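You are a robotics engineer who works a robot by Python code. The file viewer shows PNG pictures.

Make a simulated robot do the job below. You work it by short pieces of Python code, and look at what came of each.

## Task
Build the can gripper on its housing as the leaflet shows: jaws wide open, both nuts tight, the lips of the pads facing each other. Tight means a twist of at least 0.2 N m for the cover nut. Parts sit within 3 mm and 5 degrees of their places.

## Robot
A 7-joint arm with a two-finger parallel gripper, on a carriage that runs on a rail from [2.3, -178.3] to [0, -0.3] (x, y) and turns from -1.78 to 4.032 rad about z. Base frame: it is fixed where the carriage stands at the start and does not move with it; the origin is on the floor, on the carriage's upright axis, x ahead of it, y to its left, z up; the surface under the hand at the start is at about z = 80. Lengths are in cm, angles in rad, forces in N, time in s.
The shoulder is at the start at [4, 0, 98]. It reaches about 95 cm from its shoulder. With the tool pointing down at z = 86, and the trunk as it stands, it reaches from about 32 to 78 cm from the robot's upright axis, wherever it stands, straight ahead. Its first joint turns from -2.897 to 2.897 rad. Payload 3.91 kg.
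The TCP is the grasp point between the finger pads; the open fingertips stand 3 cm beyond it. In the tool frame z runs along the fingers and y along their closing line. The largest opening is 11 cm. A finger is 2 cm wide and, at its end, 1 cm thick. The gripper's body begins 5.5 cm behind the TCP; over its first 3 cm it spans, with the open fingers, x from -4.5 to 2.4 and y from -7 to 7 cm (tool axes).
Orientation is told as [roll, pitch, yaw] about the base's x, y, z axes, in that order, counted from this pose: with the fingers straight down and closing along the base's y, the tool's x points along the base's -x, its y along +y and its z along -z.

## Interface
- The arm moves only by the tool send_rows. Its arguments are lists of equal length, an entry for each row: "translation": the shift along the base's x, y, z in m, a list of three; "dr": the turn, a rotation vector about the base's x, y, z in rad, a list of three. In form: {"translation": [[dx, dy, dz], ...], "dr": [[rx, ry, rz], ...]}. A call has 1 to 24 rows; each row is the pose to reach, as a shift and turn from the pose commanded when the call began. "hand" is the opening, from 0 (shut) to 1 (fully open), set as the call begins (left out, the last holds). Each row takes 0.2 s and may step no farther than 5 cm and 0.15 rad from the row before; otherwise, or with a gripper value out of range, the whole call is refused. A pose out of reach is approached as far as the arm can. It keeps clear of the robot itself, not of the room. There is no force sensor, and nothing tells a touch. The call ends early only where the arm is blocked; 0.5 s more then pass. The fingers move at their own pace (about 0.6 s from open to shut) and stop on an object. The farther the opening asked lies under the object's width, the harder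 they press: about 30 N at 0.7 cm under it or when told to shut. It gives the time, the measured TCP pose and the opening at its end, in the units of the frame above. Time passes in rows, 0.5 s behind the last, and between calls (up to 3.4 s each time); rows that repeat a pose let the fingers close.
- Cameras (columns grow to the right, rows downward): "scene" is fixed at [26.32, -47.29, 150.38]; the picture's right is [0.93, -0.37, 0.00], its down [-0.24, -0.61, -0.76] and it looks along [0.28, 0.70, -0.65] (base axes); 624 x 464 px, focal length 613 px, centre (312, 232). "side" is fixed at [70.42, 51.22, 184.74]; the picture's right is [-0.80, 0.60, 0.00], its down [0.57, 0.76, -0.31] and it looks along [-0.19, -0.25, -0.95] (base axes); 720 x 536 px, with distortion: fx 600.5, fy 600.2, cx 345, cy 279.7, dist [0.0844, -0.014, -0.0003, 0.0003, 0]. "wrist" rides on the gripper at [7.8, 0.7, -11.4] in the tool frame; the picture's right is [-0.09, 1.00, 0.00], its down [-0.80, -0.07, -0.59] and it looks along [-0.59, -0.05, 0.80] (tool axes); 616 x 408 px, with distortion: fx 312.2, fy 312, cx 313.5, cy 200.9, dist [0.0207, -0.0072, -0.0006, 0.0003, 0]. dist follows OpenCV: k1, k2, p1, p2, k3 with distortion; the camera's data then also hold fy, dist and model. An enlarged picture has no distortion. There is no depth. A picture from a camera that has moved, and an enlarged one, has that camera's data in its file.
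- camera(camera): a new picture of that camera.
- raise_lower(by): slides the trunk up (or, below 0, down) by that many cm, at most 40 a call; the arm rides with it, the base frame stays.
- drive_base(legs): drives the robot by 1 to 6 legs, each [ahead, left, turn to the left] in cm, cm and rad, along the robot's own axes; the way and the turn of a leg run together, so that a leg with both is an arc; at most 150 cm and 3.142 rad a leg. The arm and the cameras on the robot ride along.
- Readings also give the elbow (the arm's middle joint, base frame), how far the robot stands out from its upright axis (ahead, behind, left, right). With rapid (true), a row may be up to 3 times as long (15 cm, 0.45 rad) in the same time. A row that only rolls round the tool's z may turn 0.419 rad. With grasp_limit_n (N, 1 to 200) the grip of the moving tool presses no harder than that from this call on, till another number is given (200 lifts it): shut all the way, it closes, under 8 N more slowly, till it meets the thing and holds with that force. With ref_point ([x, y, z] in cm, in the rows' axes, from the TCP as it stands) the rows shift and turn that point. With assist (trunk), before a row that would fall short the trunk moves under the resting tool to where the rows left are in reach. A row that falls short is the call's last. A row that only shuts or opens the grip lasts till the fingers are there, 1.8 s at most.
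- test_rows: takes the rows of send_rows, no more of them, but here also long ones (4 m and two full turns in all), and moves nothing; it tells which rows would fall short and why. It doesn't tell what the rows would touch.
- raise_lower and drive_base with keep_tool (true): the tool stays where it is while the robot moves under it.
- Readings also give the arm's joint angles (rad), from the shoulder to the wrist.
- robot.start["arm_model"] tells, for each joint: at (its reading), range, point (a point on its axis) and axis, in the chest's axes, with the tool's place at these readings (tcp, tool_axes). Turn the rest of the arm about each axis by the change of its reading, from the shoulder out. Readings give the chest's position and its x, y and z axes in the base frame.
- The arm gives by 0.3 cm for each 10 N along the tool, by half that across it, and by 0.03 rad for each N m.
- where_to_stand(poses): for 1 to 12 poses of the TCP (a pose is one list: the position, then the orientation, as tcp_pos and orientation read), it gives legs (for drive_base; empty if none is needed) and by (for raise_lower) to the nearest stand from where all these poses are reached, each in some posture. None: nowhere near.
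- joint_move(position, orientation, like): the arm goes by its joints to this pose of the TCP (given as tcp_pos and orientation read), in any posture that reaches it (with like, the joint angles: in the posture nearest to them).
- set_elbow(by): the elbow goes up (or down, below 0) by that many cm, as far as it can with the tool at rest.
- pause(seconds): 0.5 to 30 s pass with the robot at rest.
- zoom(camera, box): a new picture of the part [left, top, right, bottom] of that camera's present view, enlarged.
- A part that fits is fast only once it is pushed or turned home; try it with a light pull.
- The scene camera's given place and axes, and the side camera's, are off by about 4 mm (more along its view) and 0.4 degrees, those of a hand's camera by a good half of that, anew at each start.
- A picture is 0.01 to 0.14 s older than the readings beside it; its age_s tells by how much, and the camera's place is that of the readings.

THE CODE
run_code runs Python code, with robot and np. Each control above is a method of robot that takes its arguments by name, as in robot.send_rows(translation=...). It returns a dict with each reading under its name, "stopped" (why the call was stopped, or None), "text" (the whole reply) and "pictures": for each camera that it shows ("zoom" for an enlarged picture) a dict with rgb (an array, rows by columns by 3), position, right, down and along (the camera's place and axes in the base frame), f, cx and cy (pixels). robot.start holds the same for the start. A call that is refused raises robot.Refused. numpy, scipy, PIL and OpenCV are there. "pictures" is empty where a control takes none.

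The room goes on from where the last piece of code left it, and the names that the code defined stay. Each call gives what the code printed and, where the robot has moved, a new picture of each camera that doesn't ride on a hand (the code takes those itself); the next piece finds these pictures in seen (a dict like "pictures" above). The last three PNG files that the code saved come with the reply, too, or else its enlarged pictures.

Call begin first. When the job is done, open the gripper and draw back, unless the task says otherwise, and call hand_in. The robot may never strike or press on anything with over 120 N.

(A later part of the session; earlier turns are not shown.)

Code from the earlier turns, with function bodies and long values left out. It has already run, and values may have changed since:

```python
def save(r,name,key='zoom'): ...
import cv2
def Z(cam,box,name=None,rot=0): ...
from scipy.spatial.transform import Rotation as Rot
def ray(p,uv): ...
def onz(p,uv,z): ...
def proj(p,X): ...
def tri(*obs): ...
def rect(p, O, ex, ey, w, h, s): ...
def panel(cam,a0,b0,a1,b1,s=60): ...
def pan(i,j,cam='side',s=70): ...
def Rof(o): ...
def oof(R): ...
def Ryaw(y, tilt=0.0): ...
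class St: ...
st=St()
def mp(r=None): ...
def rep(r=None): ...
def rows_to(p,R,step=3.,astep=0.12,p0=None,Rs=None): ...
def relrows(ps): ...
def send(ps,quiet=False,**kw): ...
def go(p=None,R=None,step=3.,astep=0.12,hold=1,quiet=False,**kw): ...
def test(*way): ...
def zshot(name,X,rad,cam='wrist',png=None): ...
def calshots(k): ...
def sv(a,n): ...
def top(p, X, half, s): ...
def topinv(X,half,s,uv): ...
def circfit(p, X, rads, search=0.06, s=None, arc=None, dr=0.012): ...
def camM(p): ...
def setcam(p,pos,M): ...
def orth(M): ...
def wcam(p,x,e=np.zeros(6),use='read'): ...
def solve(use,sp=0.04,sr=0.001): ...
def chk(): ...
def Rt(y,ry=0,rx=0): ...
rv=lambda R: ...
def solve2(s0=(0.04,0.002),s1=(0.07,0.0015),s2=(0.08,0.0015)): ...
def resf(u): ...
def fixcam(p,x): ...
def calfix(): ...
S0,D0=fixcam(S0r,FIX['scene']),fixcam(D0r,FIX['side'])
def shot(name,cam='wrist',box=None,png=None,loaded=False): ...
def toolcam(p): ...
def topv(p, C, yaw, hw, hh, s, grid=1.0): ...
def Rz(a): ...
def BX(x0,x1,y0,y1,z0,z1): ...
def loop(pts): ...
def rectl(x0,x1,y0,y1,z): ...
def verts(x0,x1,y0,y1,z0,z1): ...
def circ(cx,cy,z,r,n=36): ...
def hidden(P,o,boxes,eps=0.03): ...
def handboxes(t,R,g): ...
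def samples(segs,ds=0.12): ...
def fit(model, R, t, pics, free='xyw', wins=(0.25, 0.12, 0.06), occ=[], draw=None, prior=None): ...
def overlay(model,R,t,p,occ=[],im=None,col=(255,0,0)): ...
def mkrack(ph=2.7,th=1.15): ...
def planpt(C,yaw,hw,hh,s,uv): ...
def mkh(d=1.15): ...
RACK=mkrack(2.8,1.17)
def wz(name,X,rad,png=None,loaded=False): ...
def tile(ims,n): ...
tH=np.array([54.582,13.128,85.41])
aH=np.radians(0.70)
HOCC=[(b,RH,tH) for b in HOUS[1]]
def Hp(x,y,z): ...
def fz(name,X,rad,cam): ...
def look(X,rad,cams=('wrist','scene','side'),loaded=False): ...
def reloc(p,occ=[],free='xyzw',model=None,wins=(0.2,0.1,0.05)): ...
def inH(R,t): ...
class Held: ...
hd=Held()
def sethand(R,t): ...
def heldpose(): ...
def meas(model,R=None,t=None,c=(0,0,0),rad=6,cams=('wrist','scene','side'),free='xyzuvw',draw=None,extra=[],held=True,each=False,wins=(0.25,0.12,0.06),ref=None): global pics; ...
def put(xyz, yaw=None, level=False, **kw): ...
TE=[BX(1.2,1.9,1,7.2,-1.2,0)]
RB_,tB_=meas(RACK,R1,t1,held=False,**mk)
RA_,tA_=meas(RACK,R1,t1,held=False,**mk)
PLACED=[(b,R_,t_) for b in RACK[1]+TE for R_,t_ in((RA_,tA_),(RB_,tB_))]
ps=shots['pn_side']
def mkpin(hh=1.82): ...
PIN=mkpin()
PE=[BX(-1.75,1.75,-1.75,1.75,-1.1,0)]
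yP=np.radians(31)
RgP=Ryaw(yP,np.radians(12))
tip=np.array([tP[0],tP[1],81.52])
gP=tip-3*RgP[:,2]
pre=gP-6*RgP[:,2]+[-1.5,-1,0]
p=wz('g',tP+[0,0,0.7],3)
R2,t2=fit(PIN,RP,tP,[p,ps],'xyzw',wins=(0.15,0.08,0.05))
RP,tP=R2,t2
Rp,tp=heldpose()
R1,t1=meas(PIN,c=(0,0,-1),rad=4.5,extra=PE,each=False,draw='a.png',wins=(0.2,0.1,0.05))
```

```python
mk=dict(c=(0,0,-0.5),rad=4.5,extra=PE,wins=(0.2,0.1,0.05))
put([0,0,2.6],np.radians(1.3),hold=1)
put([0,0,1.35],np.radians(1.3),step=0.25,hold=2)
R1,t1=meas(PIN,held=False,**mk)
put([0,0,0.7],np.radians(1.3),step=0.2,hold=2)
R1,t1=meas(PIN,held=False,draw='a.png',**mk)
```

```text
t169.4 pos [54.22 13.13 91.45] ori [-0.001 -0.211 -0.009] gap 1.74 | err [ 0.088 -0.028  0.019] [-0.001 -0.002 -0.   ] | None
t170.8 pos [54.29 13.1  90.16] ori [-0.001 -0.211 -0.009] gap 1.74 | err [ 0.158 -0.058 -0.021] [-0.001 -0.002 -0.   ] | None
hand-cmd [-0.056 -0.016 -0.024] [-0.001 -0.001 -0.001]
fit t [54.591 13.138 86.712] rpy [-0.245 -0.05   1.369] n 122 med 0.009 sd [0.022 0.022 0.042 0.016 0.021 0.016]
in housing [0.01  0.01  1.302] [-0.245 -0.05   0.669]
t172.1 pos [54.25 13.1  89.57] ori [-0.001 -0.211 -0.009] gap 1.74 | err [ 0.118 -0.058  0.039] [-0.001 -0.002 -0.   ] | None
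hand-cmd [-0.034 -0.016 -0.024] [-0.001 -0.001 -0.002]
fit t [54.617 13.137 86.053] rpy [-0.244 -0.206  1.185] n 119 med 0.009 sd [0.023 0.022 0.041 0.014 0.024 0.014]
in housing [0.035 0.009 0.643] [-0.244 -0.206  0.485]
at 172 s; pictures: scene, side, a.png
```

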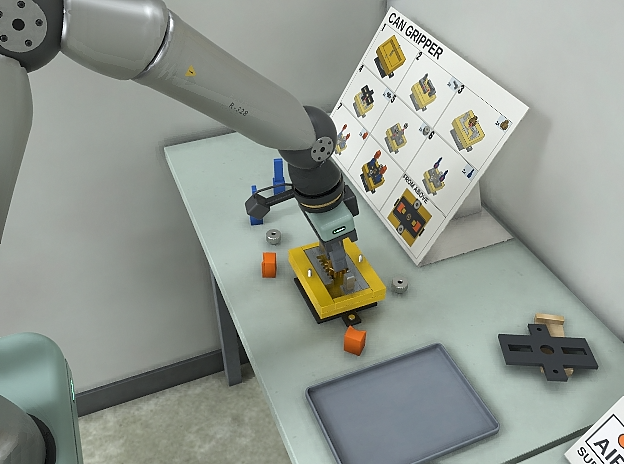

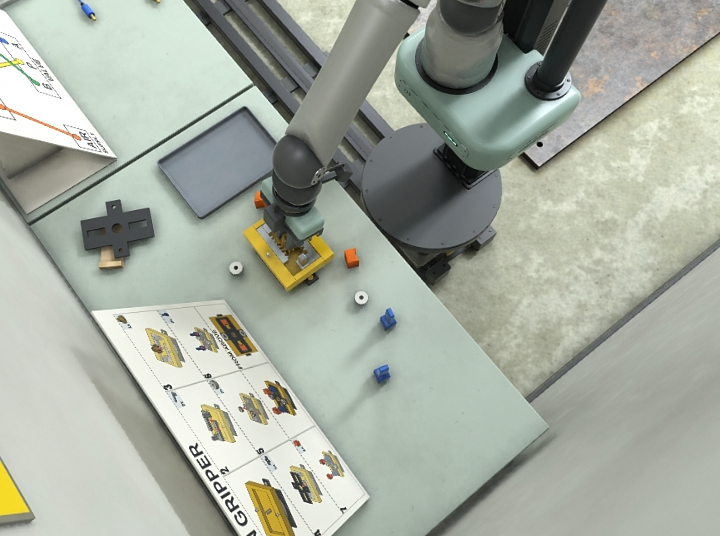

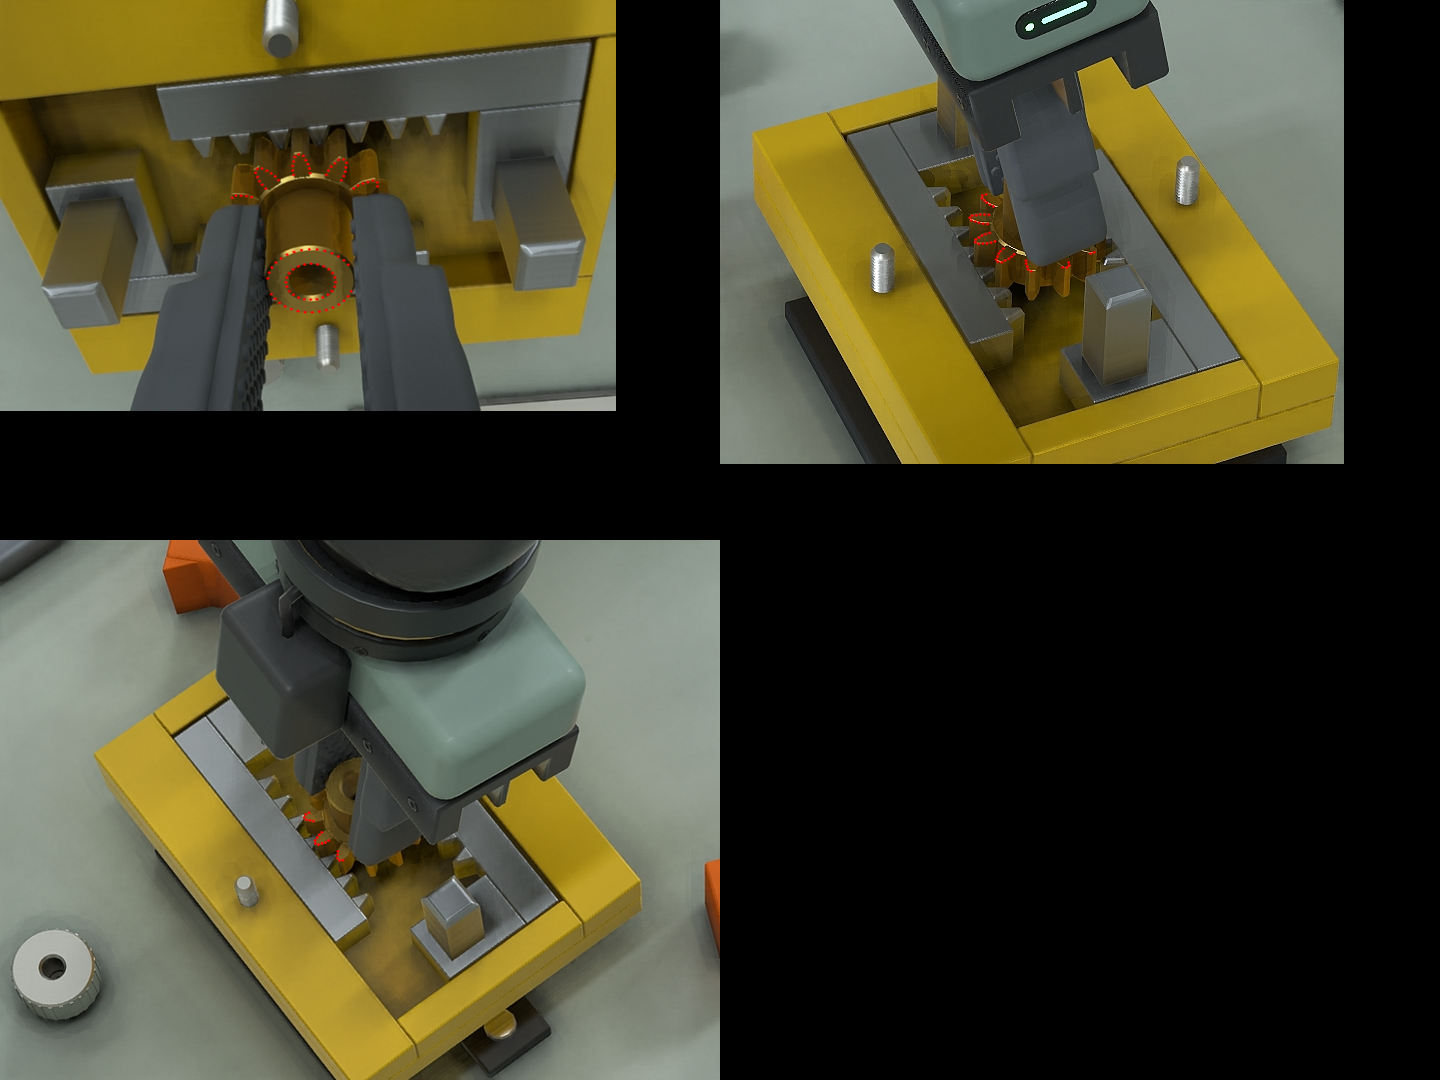

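```python
put([-0.02,0,-0.1],np.radians(1.3),step=0.2,hold=2)
R1,t1=meas(PIN,held=False,**mk)
go(hand=0.26,hold=4)
go(st.p+[0,0,6],step=1.5,hold=0)
go([60,0,99],Ryaw(0),hand=0.8,hold=1)
q=zshot('q',tH,7,'side');q2=zshot('q2',tH,7,'scene')
RP_,tP_=fit(PIN,R1,t1,[q,q2],'xyzw',occ=HOCC+PLACED,wins=(0.12,0.06));print(inH(RP_,tP_))
RA_,tA_=fit(RACK,RA_,tA_,[q,q2],'xyw',occ=HOCC,wins=(0.12,0.06));print(inH(RA_,tA_))
RB_,tB_=fit(RACK,RB_,tB_,[q,q2],'xyw',occ=HOCC,wins=(0.12,0.06));print(inH(RB_,tB_))
sv(topv(q,tH,aH,7,4,70,grid=0),'a.png')
```

```text
t173.6 pos [54.11 13.09 88.88] ori [-0.001 -0.211 -0.009] gap 1.74 | err [-0.002 -0.068  0.149] [-0.001 -0.002 -0.   ] | None
hand-cmd [-0.017 -0.025  0.03 ] [-0.001 -0.001 -0.001]
fit t [54.623 13.135 85.306] rpy [-0.192 -0.225  1.427] n 92 med 0.01 sd [0.027 0.025 0.04  0.017 0.025 0.019]
in housing [ 0.041  0.007 -0.104] [-0.192 -0.225  0.727]
t175.0 pos [54.1  13.09 88.88] ori [-0.001 -0.211 -0.009] gap 2.83 | err [-0.012 -0.068  0.149] [-0.001 -0.002 -0.   ] | None
t176.2 pos [54.19 13.21 94.84] ori [-0.001 -0.213 -0.009] gap 2.83 | err [0.078 0.052 0.109] [-0.001 -0.004 -0.   ] | None
t177.8 pos [59.99 -0.15 99.  ] ori [ 0.005 -0.001  0.   ] gap 8.77 | err [-0.01 -0.15  0.  ] [ 0.005 -0.001  0.   ] | None
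fit t [54.615 13.12  85.294] rpy [-0.192 -0.225  1.555] n 195 med 0.017 sd [0.011 0.013 0.022 0.009]
(array([ 0.033, -0.008, -0.116]), array([-0.192, -0.225,  0.855]))
fit t [54.661  8.547 85.36 ] rpy [0.    0.    0.906] n 485 med 0.008 sd [0.006 0.007 0.002]
(array([ 0.023, -4.581, -0.05 ]), array([0.   , 0.   , 0.206]))
fit t [54.605 17.711 85.357] rpy [   0.       0.    -179.542] n 480 med 0.007 sd [0.005 0.008 0.002]
(array([ 0.079,  4.582, -0.053]), array([  0.   ,   0.   , 179.758]))
at 178 s; pictures: scene, side, a.png
```

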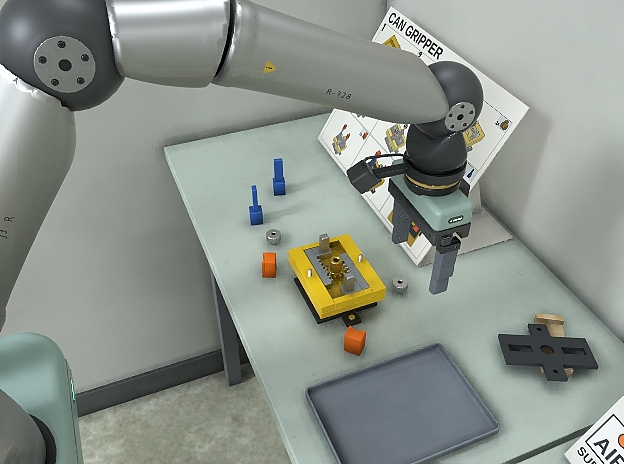

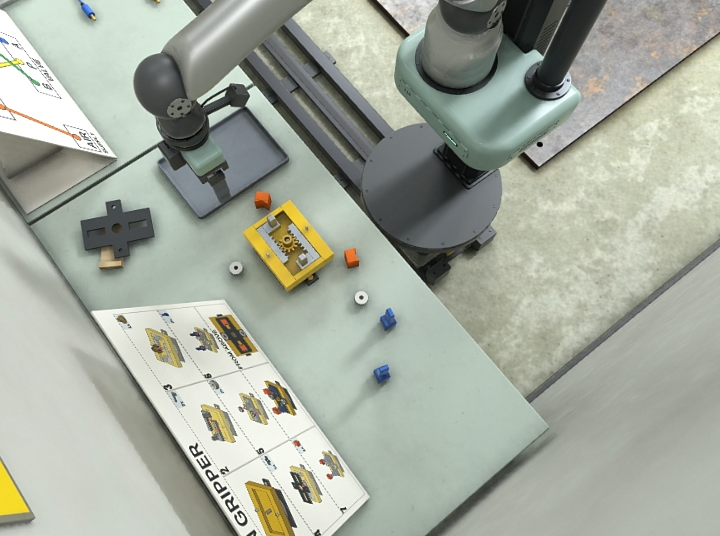

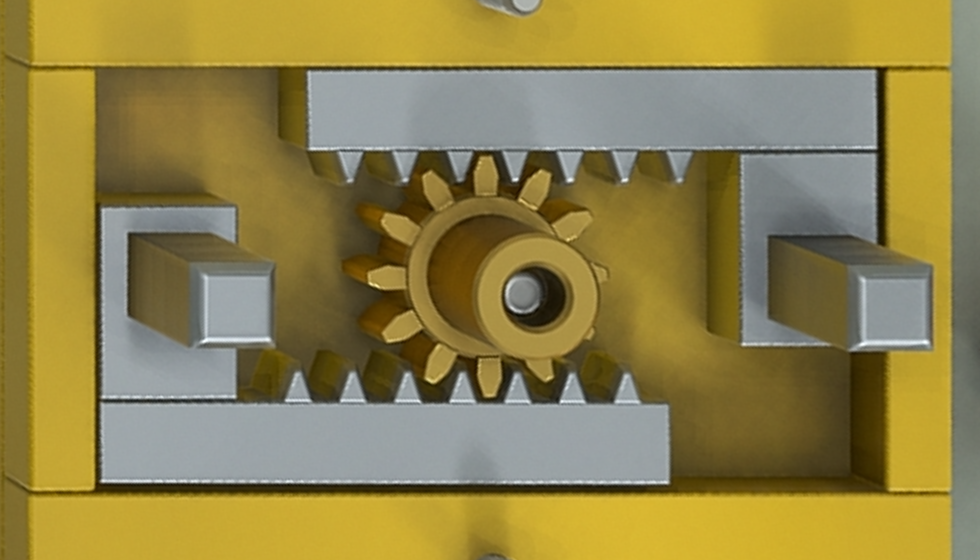

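```python
PLACED=[(b,R_,t_) for b in RACK[1]+TE for R_,t_ in((RA_,tA_),(RB_,tB_))]+[(b,RP_,tP_) for b in PIN[1]+PE]
CV0=np.array([77.1,-9.3,81.7])
qs=zshot('cv_side',CV0,8,'side');qc=zshot('cv_scene',CV0,7,'scene')
sv(qs['rgb'],'a.png');sv(qc['rgb'],'b.png')
go([72,-9,96],Ryaw(0,0.35),hand=1,hold=2)
qw=wz('cv_w',CV0,8,png='c.png')
```

```text
t179.5 pos [72.02 -9.06 95.95] ori [-0.001 -0.347  0.005] gap 10.97 | err [ 0.02 -0.06 -0.05] [-0.001  0.003  0.005] | None
at 180 s; pictures: scene, side, a.png, b.png, c.png
```

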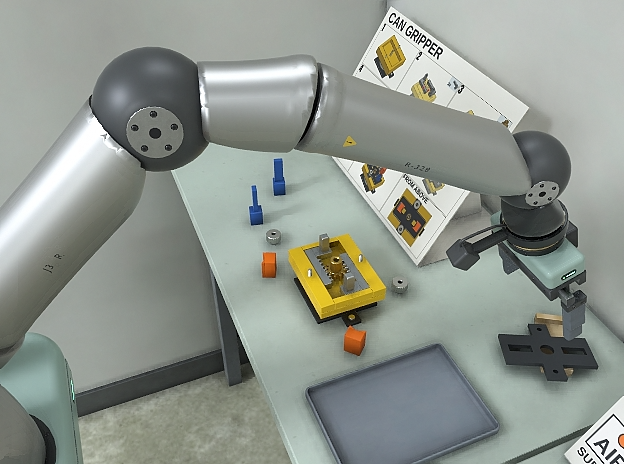

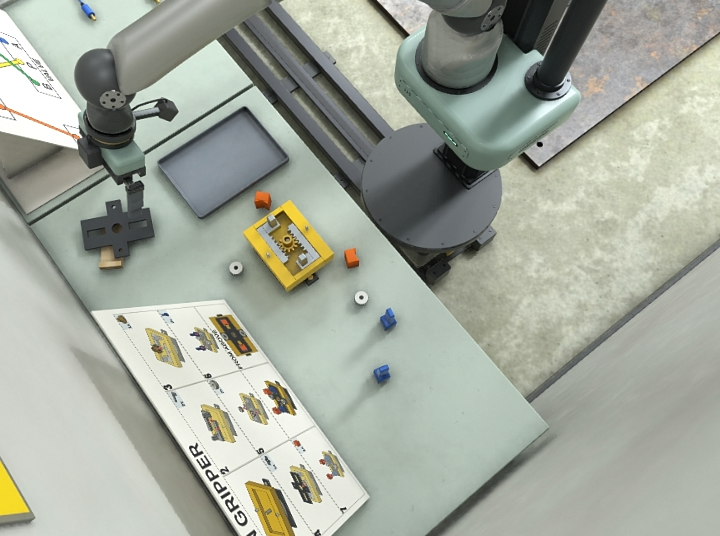

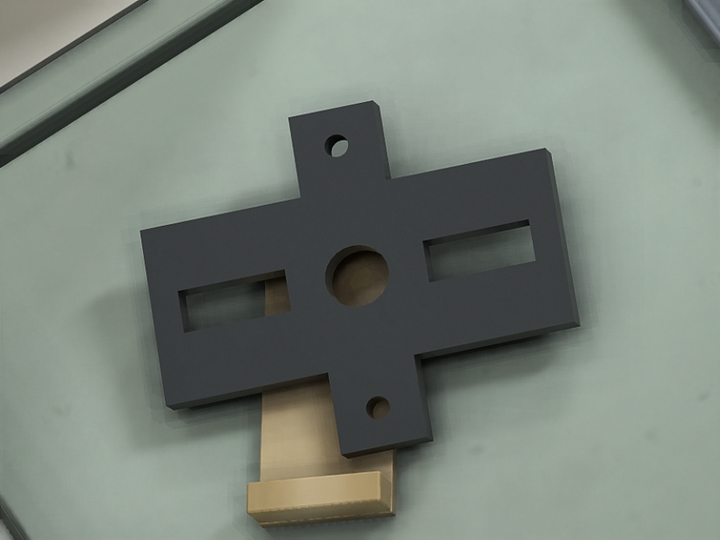

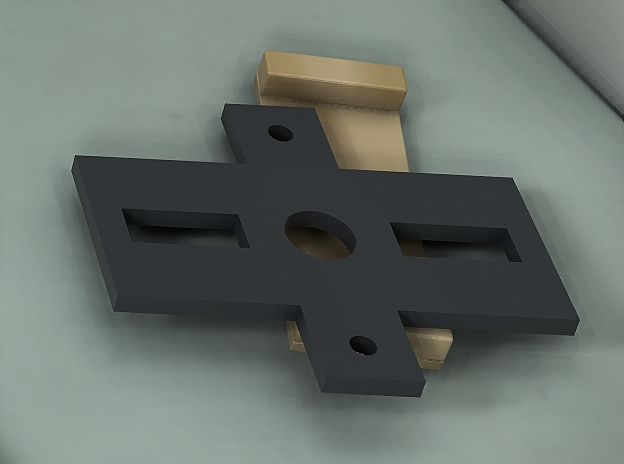

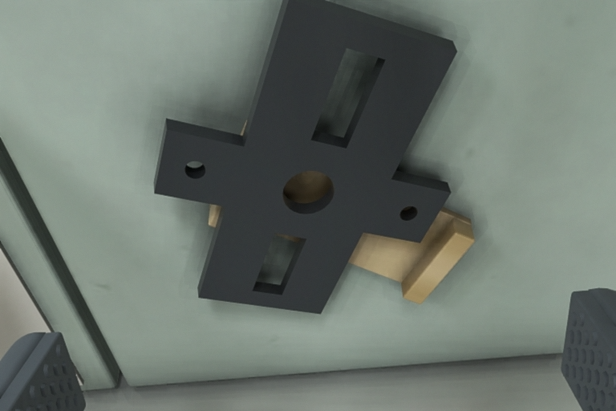

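```python
cor={'n+':[(575,321),(76,155),(457,52)],'n-':[(545,149),(117,296),None],'f-':[(140,230),(579,321),(198,297)],'f+':[(167,405),(513,178),(320,313)],
't+n':[(428,437),(225,103),(451,194)],'t+f':[(341,453),(315,108),(419,242)],'t-n':[(373,101),(323,377),(165,132)],'t-f':[(289,117),(426,381),(154,193)],
'h+':[(377,407),(280,133),(408,213)],'h-':[(336,145),(363,345),(195,170)],'c':[(357,275),(320,235),(308,191)]}
CP={}
for k,l in cor.items():
    CP[k],e=tri(*[(p,u) for p,u in zip((qs,qc,qw),l) if u]);print(k,CP[k],e)
P=np.array(list(CP.values()));m=P.mean(0);n=np.linalg.svd(P-m)[2][2];n*=np.sign(n[2]);print(n,np.degrees(np.arccos(n[2])),(P-m)@n)
cx_=CP['h+']-CP['h-'];cx_-=n*(cx_@n);cx_/=np.linalg.norm(cx_);RC=np.stack([cx_,np.cross(n,cx_),n],1);tC=CP['c']-n*((CP['c']-m)@n)
for k in CP: print(k,RC.T@(CP[k]-tC))
print(Rot.from_matrix(RC).as_euler('xyz',degrees=True))
print('lip',tri((qs,(248,482)),(qc,(404,67))),tri((qs,(379,471)),(qc,(266,52)))) 
def planeview(p,R,t,hw,hh,s,grid=1):
    im=rect(p,t+hw*R[:,1]+hh*R[:,0],-R[:,1],-R[:,0],2*hw,2*hh,s);im=np.clip((im/255.)**0.6*255,0,255).astype(np.uint8);ov=im.copy()
    for a in np.arange(-np.floor(hw/grid),np.floor(hw/grid)+1)*grid: cv2.line(ov,(int(round((hw+a)*s)),0),(int(round((hw+a)*s)),im.shape[0]),(255,0,0) if a==0 else (0,255,255),1)
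    for a in np.arange(-np.floor(hh/grid),np.floor(hh/grid)+1)*grid: cv2.line(ov,(0,int(round((hh+a)*s))),(im.shape[1],int(round((hh+a)*s))),(255,0,0) if a==0 else (0,255,255),1)
    return cv2.addWeighted(im,0.75,ov,0.25,0)
sv(tile([planeview(p,RC,tC,7,6,50) for p in(qs,qc,qw)],2),'a.png')
```

```text
n+ [72.79  -4.25  81.436] [0.026, 0.021, 0.031]
n- [70.487 -9.268 82.134] [0.02, 0.02]
f- [ 81.71  -14.47   81.994] [0.008, 0.043, 0.042]
f+ [84.005 -9.442 81.237] [0.023, 0.023, 0.024]
t+n [78.308 -3.94  81.017] [0.044, 0.041, 0.07]
t+f [80.629 -5.071 80.975] [0.008, 0.012, 0.012]
t-n [ 73.848 -13.67   82.484] [0.03, 0.106, 0.118]
t-f [ 76.192 -14.744  82.458] [0.019, 0.015, 0.026]
h+ [78.977 -5.586 81.159] [0.015, 0.031, 0.021]
h- [ 75.516 -13.131  82.324] [0.005, 0.026, 0.027]
c [77.229 -9.362 81.714] [0.014, 0.003, 0.016]
[0.07  0.118 0.991] 7.871506044820802 [ 0.009 -0.051 -0.022 -0.019  0.016  0.002  0.011  0.021  0.009  0.032 -0.009]
n+ [2.807 6.166 0.009]
n- [-2.757  6.166 -0.051]
f- [-2.786 -6.204 -0.022]
f+ [ 2.792 -6.194 -0.019]
t+n [5.423 1.28  0.016]
t+f [ 5.369 -1.301  0.002]
t-n [-5.381  1.277  0.011]
t-f [-5.376 -1.302  0.021]
h+ [ 4.198 -0.014  0.009]
h- [-4.184 -0.014  0.032]
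c [ 0.    -0.    -0.009]
[ 0.808  7.83  65.355]
lip (array([83.203, -5.393, 82.012]), [0.024, 0.024]) (array([79.917, -3.375, 81.927]), [0.001, 0.001])
at 180 s; pictures: a.png
```

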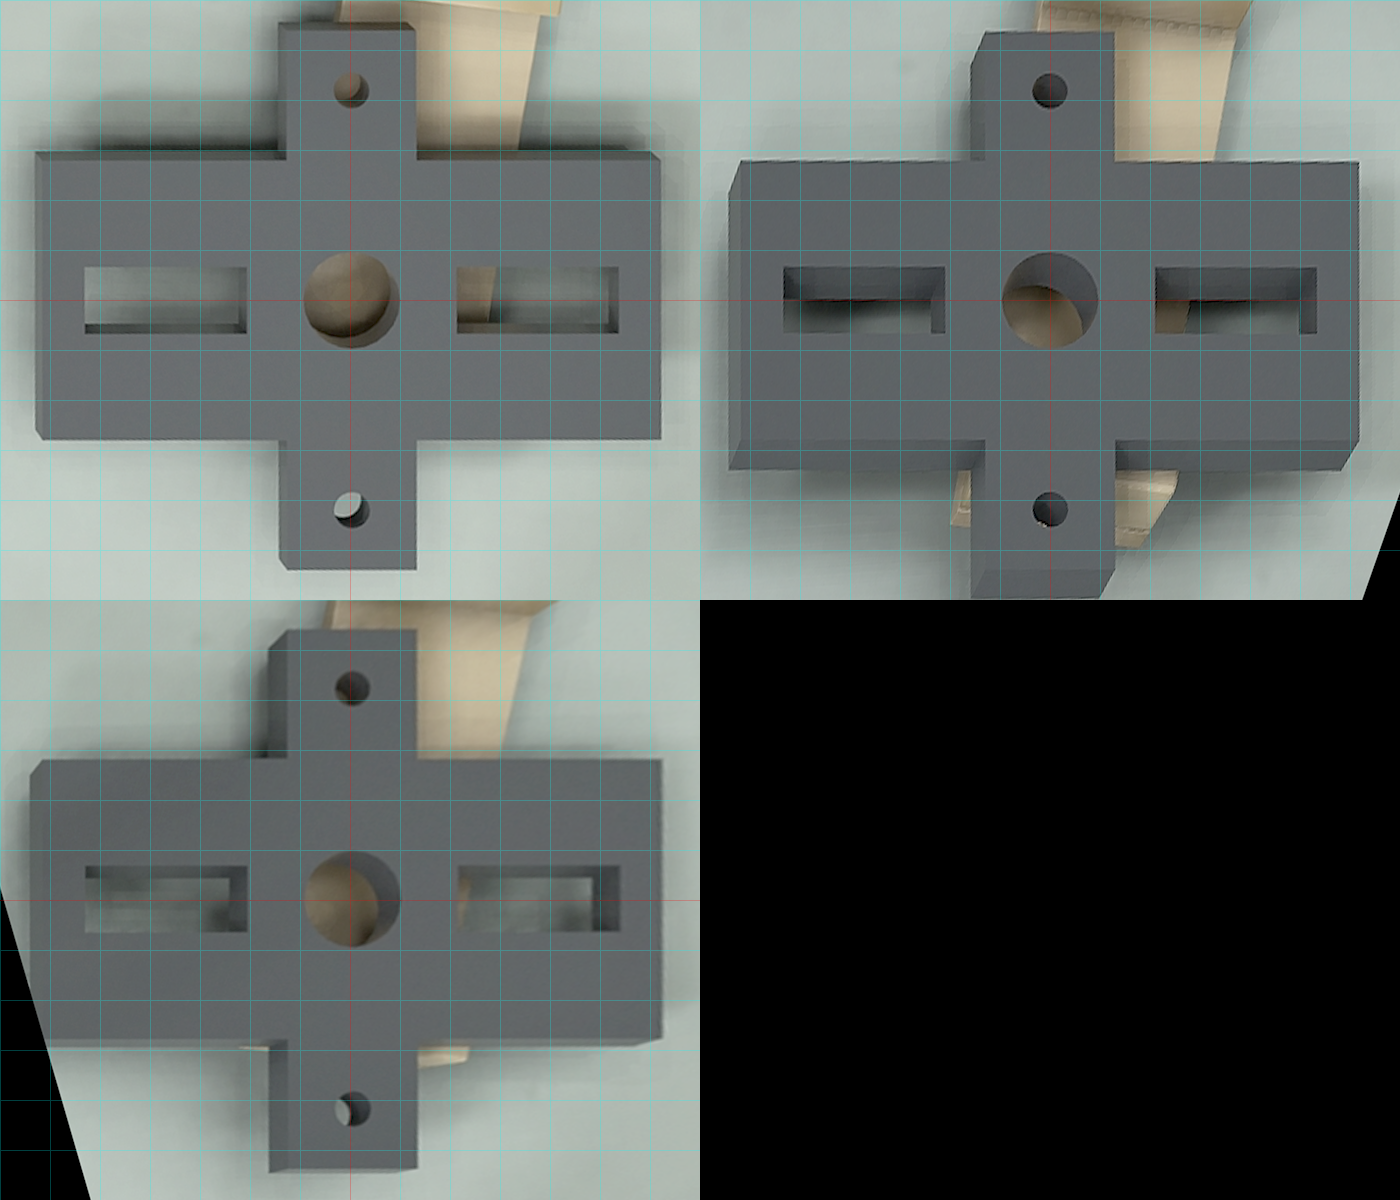

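```python
def mkcov(th=0.6,bottom=True):
    o=[[2.79,6.2],[-2.79,6.2],[-2.79,1.29],[-5.39,1.29],[-5.39,-1.29],[-2.79,-1.29],[-2.79,-6.2],[2.79,-6.2],[2.79,-1.29],[5.39,-1.29],[5.39,1.29],[2.79,1.29]]
    s=loop([p+[0] for p in o])+rectl(-.665,.665,2.1,5.34,0)+rectl(-.665,.665,-5.34,-2.1,0)+circ(0,0,0,0.96)+circ(4.2,0,0,0.35,16)+circ(-4.2,0,0,0.35,16)
    sb=loop([p+[-th] for p in o])+rectl(-.665,.665,2.1,5.34,-th)+rectl(-.665,.665,-5.34,-2.1,-th)
    b=[BX(.665,2.79,-6.2,6.2,-th,0),BX(-2.79,-.665,-6.2,6.2,-th,0),BX(-2.79,2.79,5.34,6.2,-th,0),BX(-2.79,2.79,-6.2,-5.34,-th,0),BX(-2.79,2.79,-2.1,2.1,-th,0),BX(-5.39,5.39,-1.29,1.29,-th,0)]
    return (s+sb if bottom else s),b,sb
s,b,sb=mkcov(bottom=False)
RC,tC=fit((s,b),RC,tC,[qs,qc,qw],'xyzuvw',wins=(0.08,0.05))
R1,t1=fit((sb,b),RC,tC,[qs,qc,qw],'z',wins=(0.15,0.08,0.05));print('thickness',0.6+tC[2]-t1[2])
print('back edge',onz(S0,(540,260),80),onz(S0,(620,337),80),onz(D0,(30,225),80),onz(D0,(85,305),80))
print('other leaflet',onz(D0,(117,158),80.5),onz(S0,(563,458),80.5))
RgC=RC@Ryaw(np.pi/2);print(oof(RgC))
gC=tC+RC@[0,2.6,3-0.5];print(gC)
go([60,-4,98],Ryaw(0.0),hand=0.66)
go([60,-4,98],Ryaw(2.7),hold=0)
test((gC+RC[:,2]*4+[-3,0,0],RgC),(gC+RC[:,2]*2.5,RgC),(gC,RgC));print(st.last['joint angles'])
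```

```text
fit t [77.249 -9.36  81.732] rpy [ 0.863  8.035 65.362] n 1569 med 0.006 sd [0.005 0.004 0.005 0.002 0.001 0.001]
fit t [77.249 -9.36  81.727] rpy [ 0.863  8.035 65.362] n 650 med 0.011 sd [0.009]
thickness 0.6046494341769488
back edge [89.423  7.389 80.   ] [ 89.935 -10.473  80.   ] [ 89.57  -20.327  80.   ] [89.379 -0.869 80.   ]
other leaflet [ 69.783 -22.714  80.5  ] [ 69.293 -23.023  80.5  ]
[ 0.14  -0.015  2.709]
[75.068 -7.97  84.246]
t181.2 pos [60.12 -3.91 98.  ] ori [0.002 0.001 0.003] gap 7.28 | err [0.12 0.09 0.  ] [0.002 0.001 0.003] | None
t186.3 pos [60.01 -3.9  97.98] ori [0.003 0.    2.704] gap 7.28 | err [ 0.01  0.1  -0.02] [-0.003  0.001  0.004] | None
every row is in reach
[0.253, 0.517, 0.265, 1.477, -0.145, 1.169, -2.665]
at 186 s; pictures: scene, side
```

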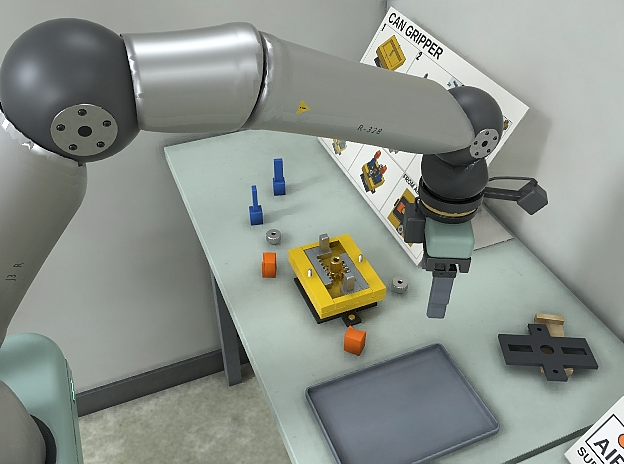

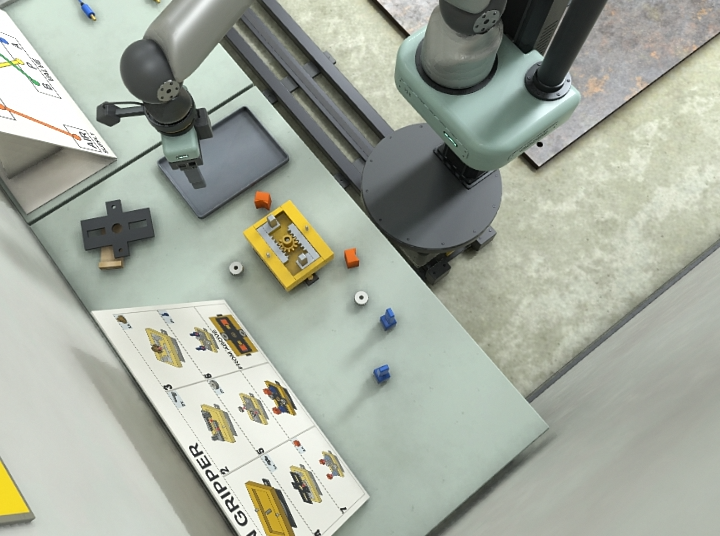

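```python
COV=mkcov()[:2]
go(gC+RC[:,2]*5+[-4,0,0],RgC,step=2,hold=0)
go(gC+RC[:,2]*2.0,step=1.5,hold=2);print(st.last['joint angles'])
pics=look(tC,7)
R1,t1=fit(COV,RC,tC,pics[:1],'xyzuvw');p=pics[0];print('cover in tool',p['Rt'].T@(t1-p['t']),Rot.from_matrix(p['Rt'].T@R1@Ryaw(np.pi/2)).as_rotvec())
sv(tile([overlay(COV,R1,t1,pics[0]),pics[1]['rgb']],2),'a.png')
```

```text
t188.3 pos [71.41 -7.25 89.21] ori [ 0.144 -0.017  2.709] gap 7.28 | err [-0.018  0.116  0.014] [-0.003  0.003 -0.   ] | None
t189.6 pos [75.22 -7.65 86.29] ori [ 0.144 -0.015  2.709] gap 7.28 | err [0.008 0.078 0.064] [-0.003  0.002 -0.   ] | None
[0.117, 1.206, 0.183, 0.518, -0.3, 1.497, -2.721]
fit t [77.282 -9.344 81.722] rpy [ 0.814  7.921 65.306] n 558 med 0.004 sd [0.009 0.005 0.02  0.004 0.004 0.001]
cover in tool [ 2.651 -0.018  4.515] [ 0.005  0.001 -0.   ]
at 190 s; pictures: scene, side, a.png
```

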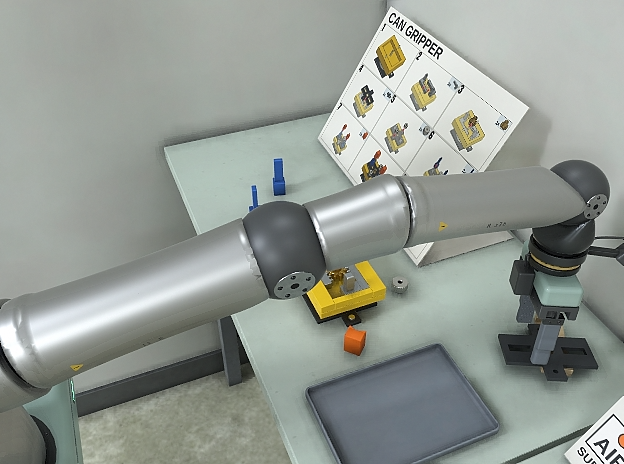

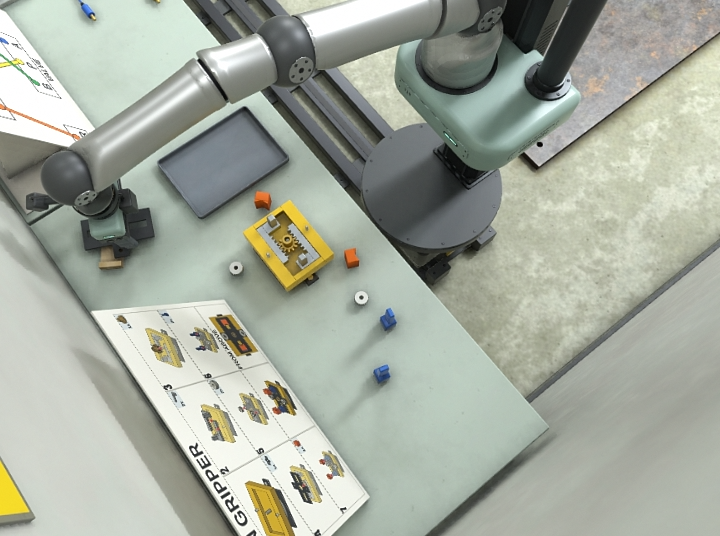

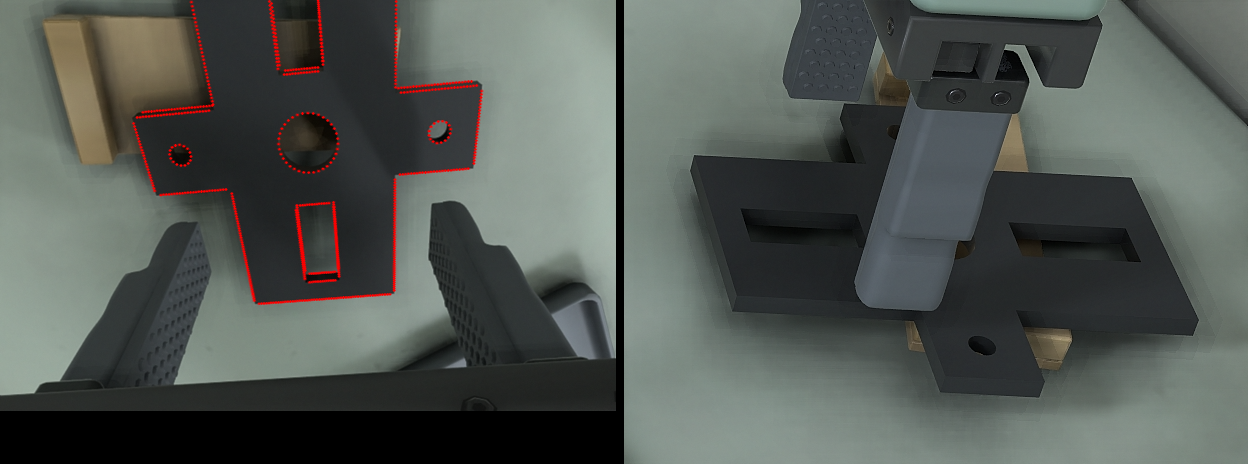

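```python
go(st.p-RC[:,2]*2.07+RC[:,1]*-0.05,step=0.6,hold=2)
def intool(model,R,t,free='xyzuvw',rad=7,png=None,c=(0,0,0)):
    p=wz('g',t+R@np.array(c,float),rad);R1,t1=fit(model,R,t,[p],free)
    print('  in tool',p['Rt'].T@(t1-p['t']),Rot.from_matrix(p['Rt'].T@R1).as_euler('xyz',degrees=True))
    if png: sv(overlay(model,R1,t1,p),png)
    return p['Rt'].T@R1,p['Rt'].T@(t1-p['t'])
intool(COV,RC,tC)
go(hand=0,hold=6)
hd.R,hd.t=intool(COV,RC,tC)
go(st.p+[-0.2,0,1.5],step=0.4,hold=2)
hd.R,hd.t=intool(COV,*heldpose(),png='a.png')
```

```text
t190.9 pos [75.15 -8.04 84.17] ori [ 0.144 -0.015  2.709] gap 7.28 | err [ 0.041 -0.041 -0.006] [-0.003  0.002 -0.   ] | None
fit t [77.297 -9.351 81.709] rpy [ 0.807  7.918 65.365] n 558 med 0.004 sd [0.009 0.005 0.017 0.004 0.003 0.001]
  in tool [ 2.606 -0.025  2.442] [179.947   0.295 -90.031]
t192.7 pos [75.15 -8.04 84.17] ori [ 0.144 -0.015  2.709] gap 5.59 | err [ 0.041 -0.041 -0.006] [-0.003  0.002 -0.   ] | None
fit t [77.295 -9.376 81.709] rpy [ 0.815  7.933 65.439] n 521 med 0.004 sd [0.009 0.005 0.017 0.004 0.003 0.001]
  in tool [ 2.614 -0.     2.443] [179.943   0.267 -90.102]
t194.0 pos [74.99 -8.02 85.81] ori [ 0.144 -0.017  2.709] gap 5.59 | err [ 0.081 -0.021  0.134] [-0.003  0.003 -0.   ] | None
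fit t [77.086 -9.381 83.229] rpy [ 0.864  7.85  65.436] n 557 med 0.004 sd [0.008 0.005 0.016 0.003 0.003 0.001]
  in tool [2.611 0.003 2.452] [179.928   0.371 -90.095]
at 194 s; pictures: scene, side, a.png
```

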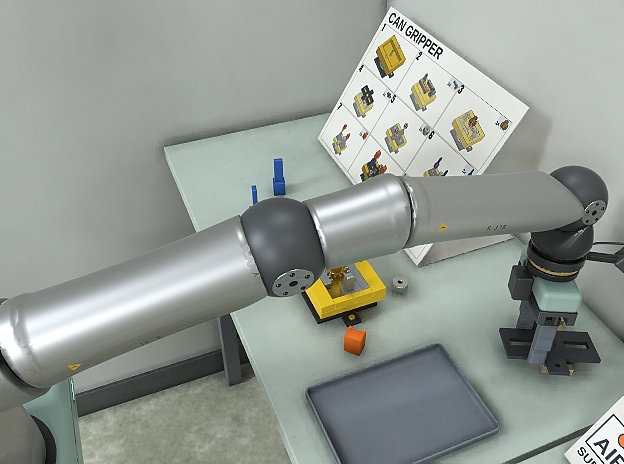

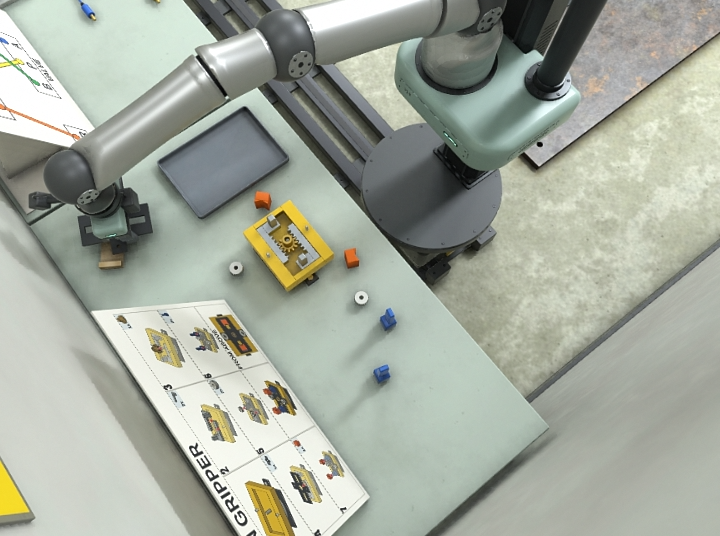

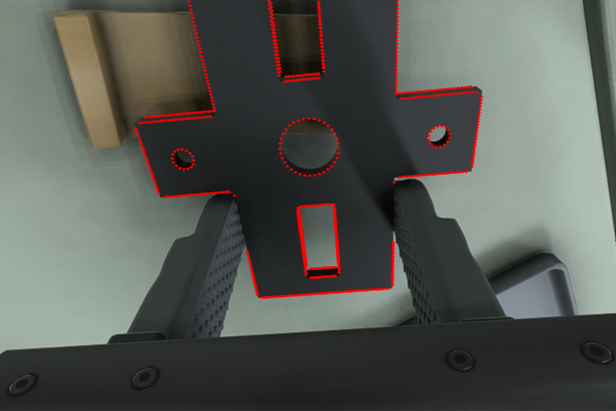

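```python
go(st.p+[-5,0.5,5],step=1.5,hold=0)
go(st.p+[-6,3,4],step=2,hold=0)
put([0,0,7],0,level=True,step=2,hold=0)
put([0.0,0,3.7],0,level=True,step=1,hold=2)
mk=dict(rad=7.5,wins=(0.2,0.1,0.05))
R1,t1=meas(COV,draw='a.png',each=True,held=False,**mk)
```

```text
t195.4 pos [69.9  -7.49 90.71] ori [ 0.144 -0.015  2.709] gap 5.59 | err [-0.009  0.009  0.034] [-0.003  0.002 -0.   ] | None
t196.6 pos [64.02 -4.4  94.67] ori [ 0.144 -0.017  2.709] gap 5.59 | err [ 0.111  0.099 -0.006] [-0.003  0.003 -0.   ] | None
t199.5 pos [54.71 15.65 94.9 ] ori [ 0.01  -0.003  1.586] gap 5.59 | err [ 0.137 -0.086  0.035] [0.002 0.004 0.005] | None
t200.8 pos [54.56 15.77 91.5 ] ori [ 0.009 -0.001  1.586] gap 5.59 | err [-0.013  0.034 -0.065] [-0.     0.003  0.005] | None
hand-cmd [-0.047  0.063  0.014] [-0.     0.001  0.009]
fit t [54.564 13.204 89.13 ] rpy [-0.123  0.178  1.056] n 1365 med 0.007 sd [0.004 0.007 0.007 0.001 0.002 0.001]
in housing [-0.017  0.076  3.72 ] [-0.123  0.178  0.356]
fit t [54.561 13.19  89.13 ] rpy [-0.123  0.178  1.261] n 545 med 0.004 sd [0.004 0.005 0.001]
fit t [54.565 13.213 89.13 ] rpy [-0.123  0.178  0.957] n 666 med 0.003 sd [0.004 0.006 0.001]
fit t [54.584 13.211 89.13 ] rpy [-0.123  0.178  1.117] n 140 med 0.004 sd [0.033 0.011 0.006]
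at 201 s; pictures: scene, side, a.png
```

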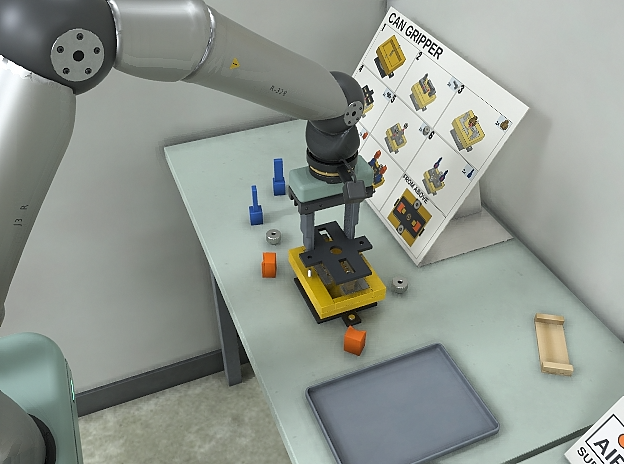

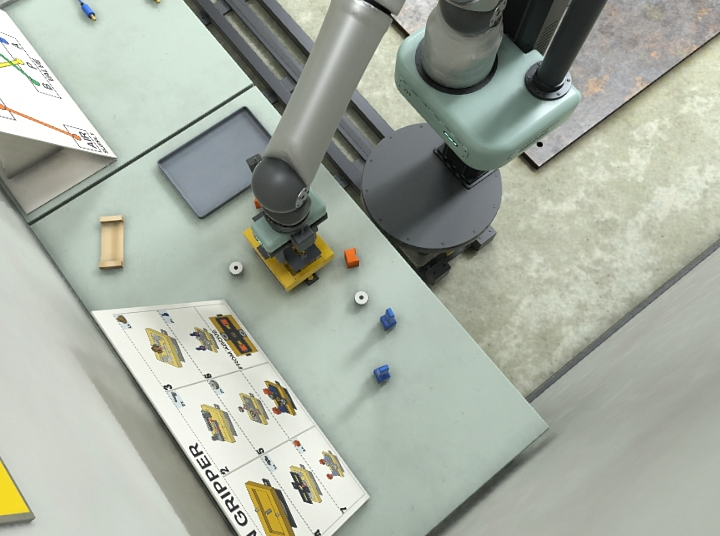

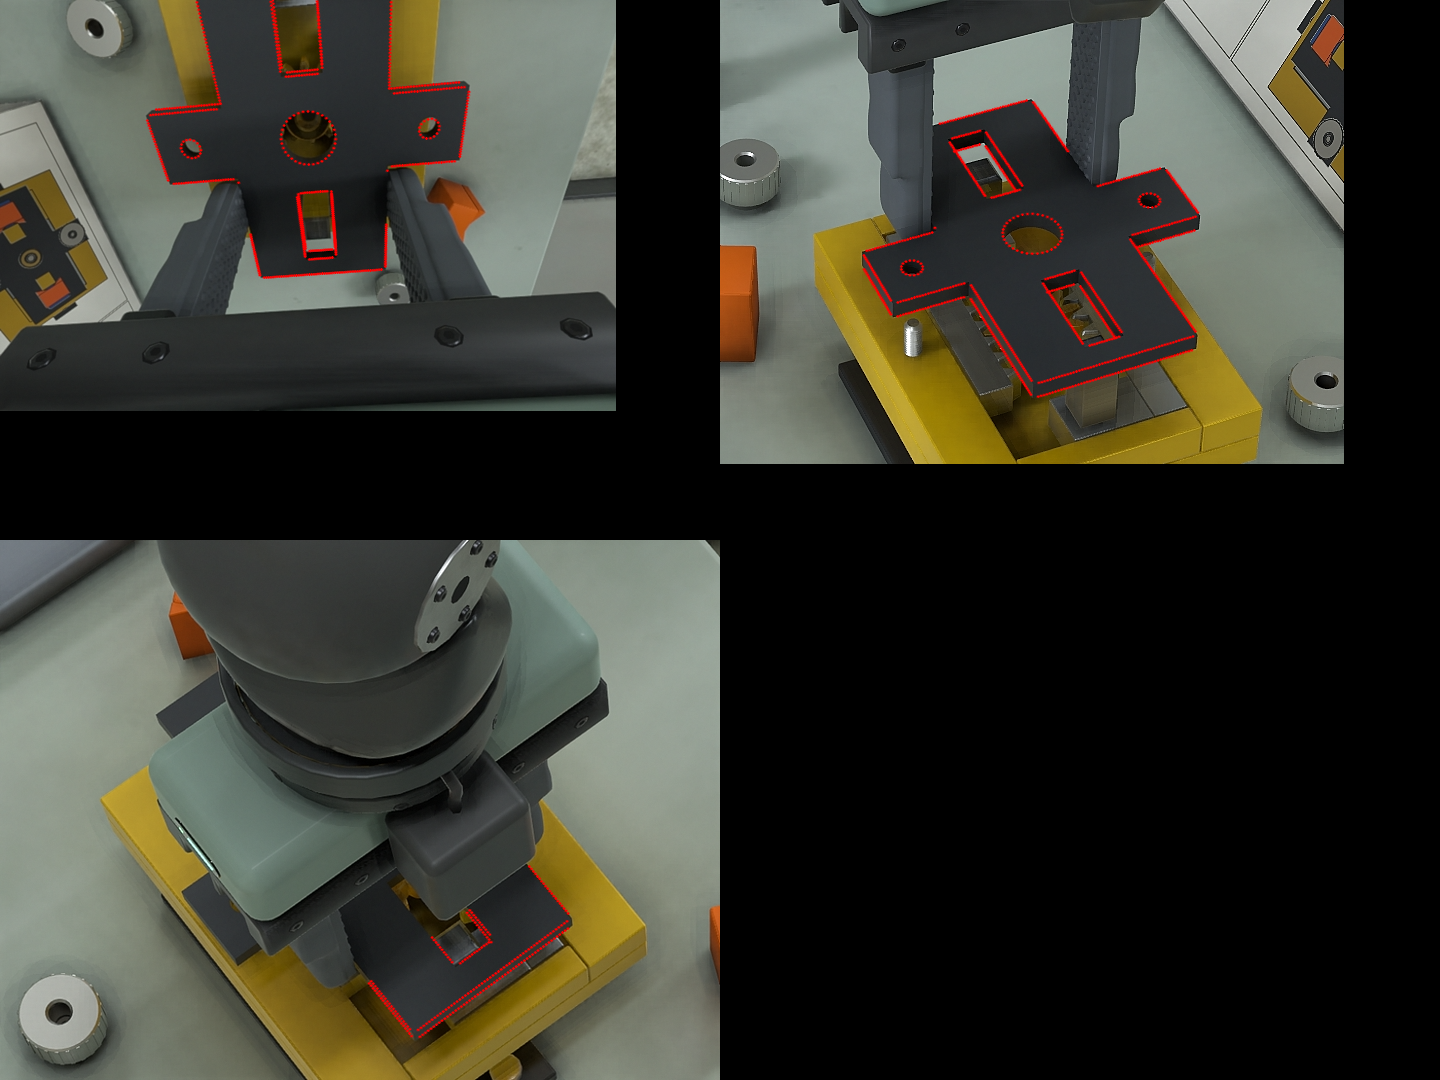

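```python
sethand(R1,t1)
put([0.025,0,3.45],np.radians(-0.05),hold=2)
R1,t1=meas(COV,**mk)
put([0.025,0,2.5],np.radians(-0.05),step=0.2,hold=2)
R1,t1=meas(COV,draw='a.png',held=False,**mk)
```

```text
t201.5 pos [54.66 15.75 91.3 ] ori [ 0.01  -0.002  1.577] gap 5.59 | err [0.026 0.09  0.005] [0.001 0.004 0.003] | None
hand-cmd [-0.002  0.046  0.006] [0.    0.002 0.007]
fit t [54.641 13.106 88.86 ] rpy [-0.07   0.21   0.538] n 1392 med 0.007 sd [0.004 0.006 0.007 0.001 0.002 0.001]
in housing [ 0.059 -0.023  3.45 ] [-0.07   0.21  -0.162]
t203.0 pos [54.59 15.77 90.34] ori [ 0.008 -0.002  1.577] gap 5.59 | err [-0.005  0.088 -0.005] [0.001 0.002 0.001] | None
hand-cmd [-0.02   0.099  0.002] [0.    0.001 0.003]
fit t [54.583 13.175 87.904] rpy [-0.135  0.185  0.526] n 1355 med 0.005 sd [0.003 0.006 0.007 0.001 0.002 0.001]
in housing [0.002 0.047 2.494] [-0.135  0.185 -0.174]
at 203 s; pictures: scene, side, a.png
```

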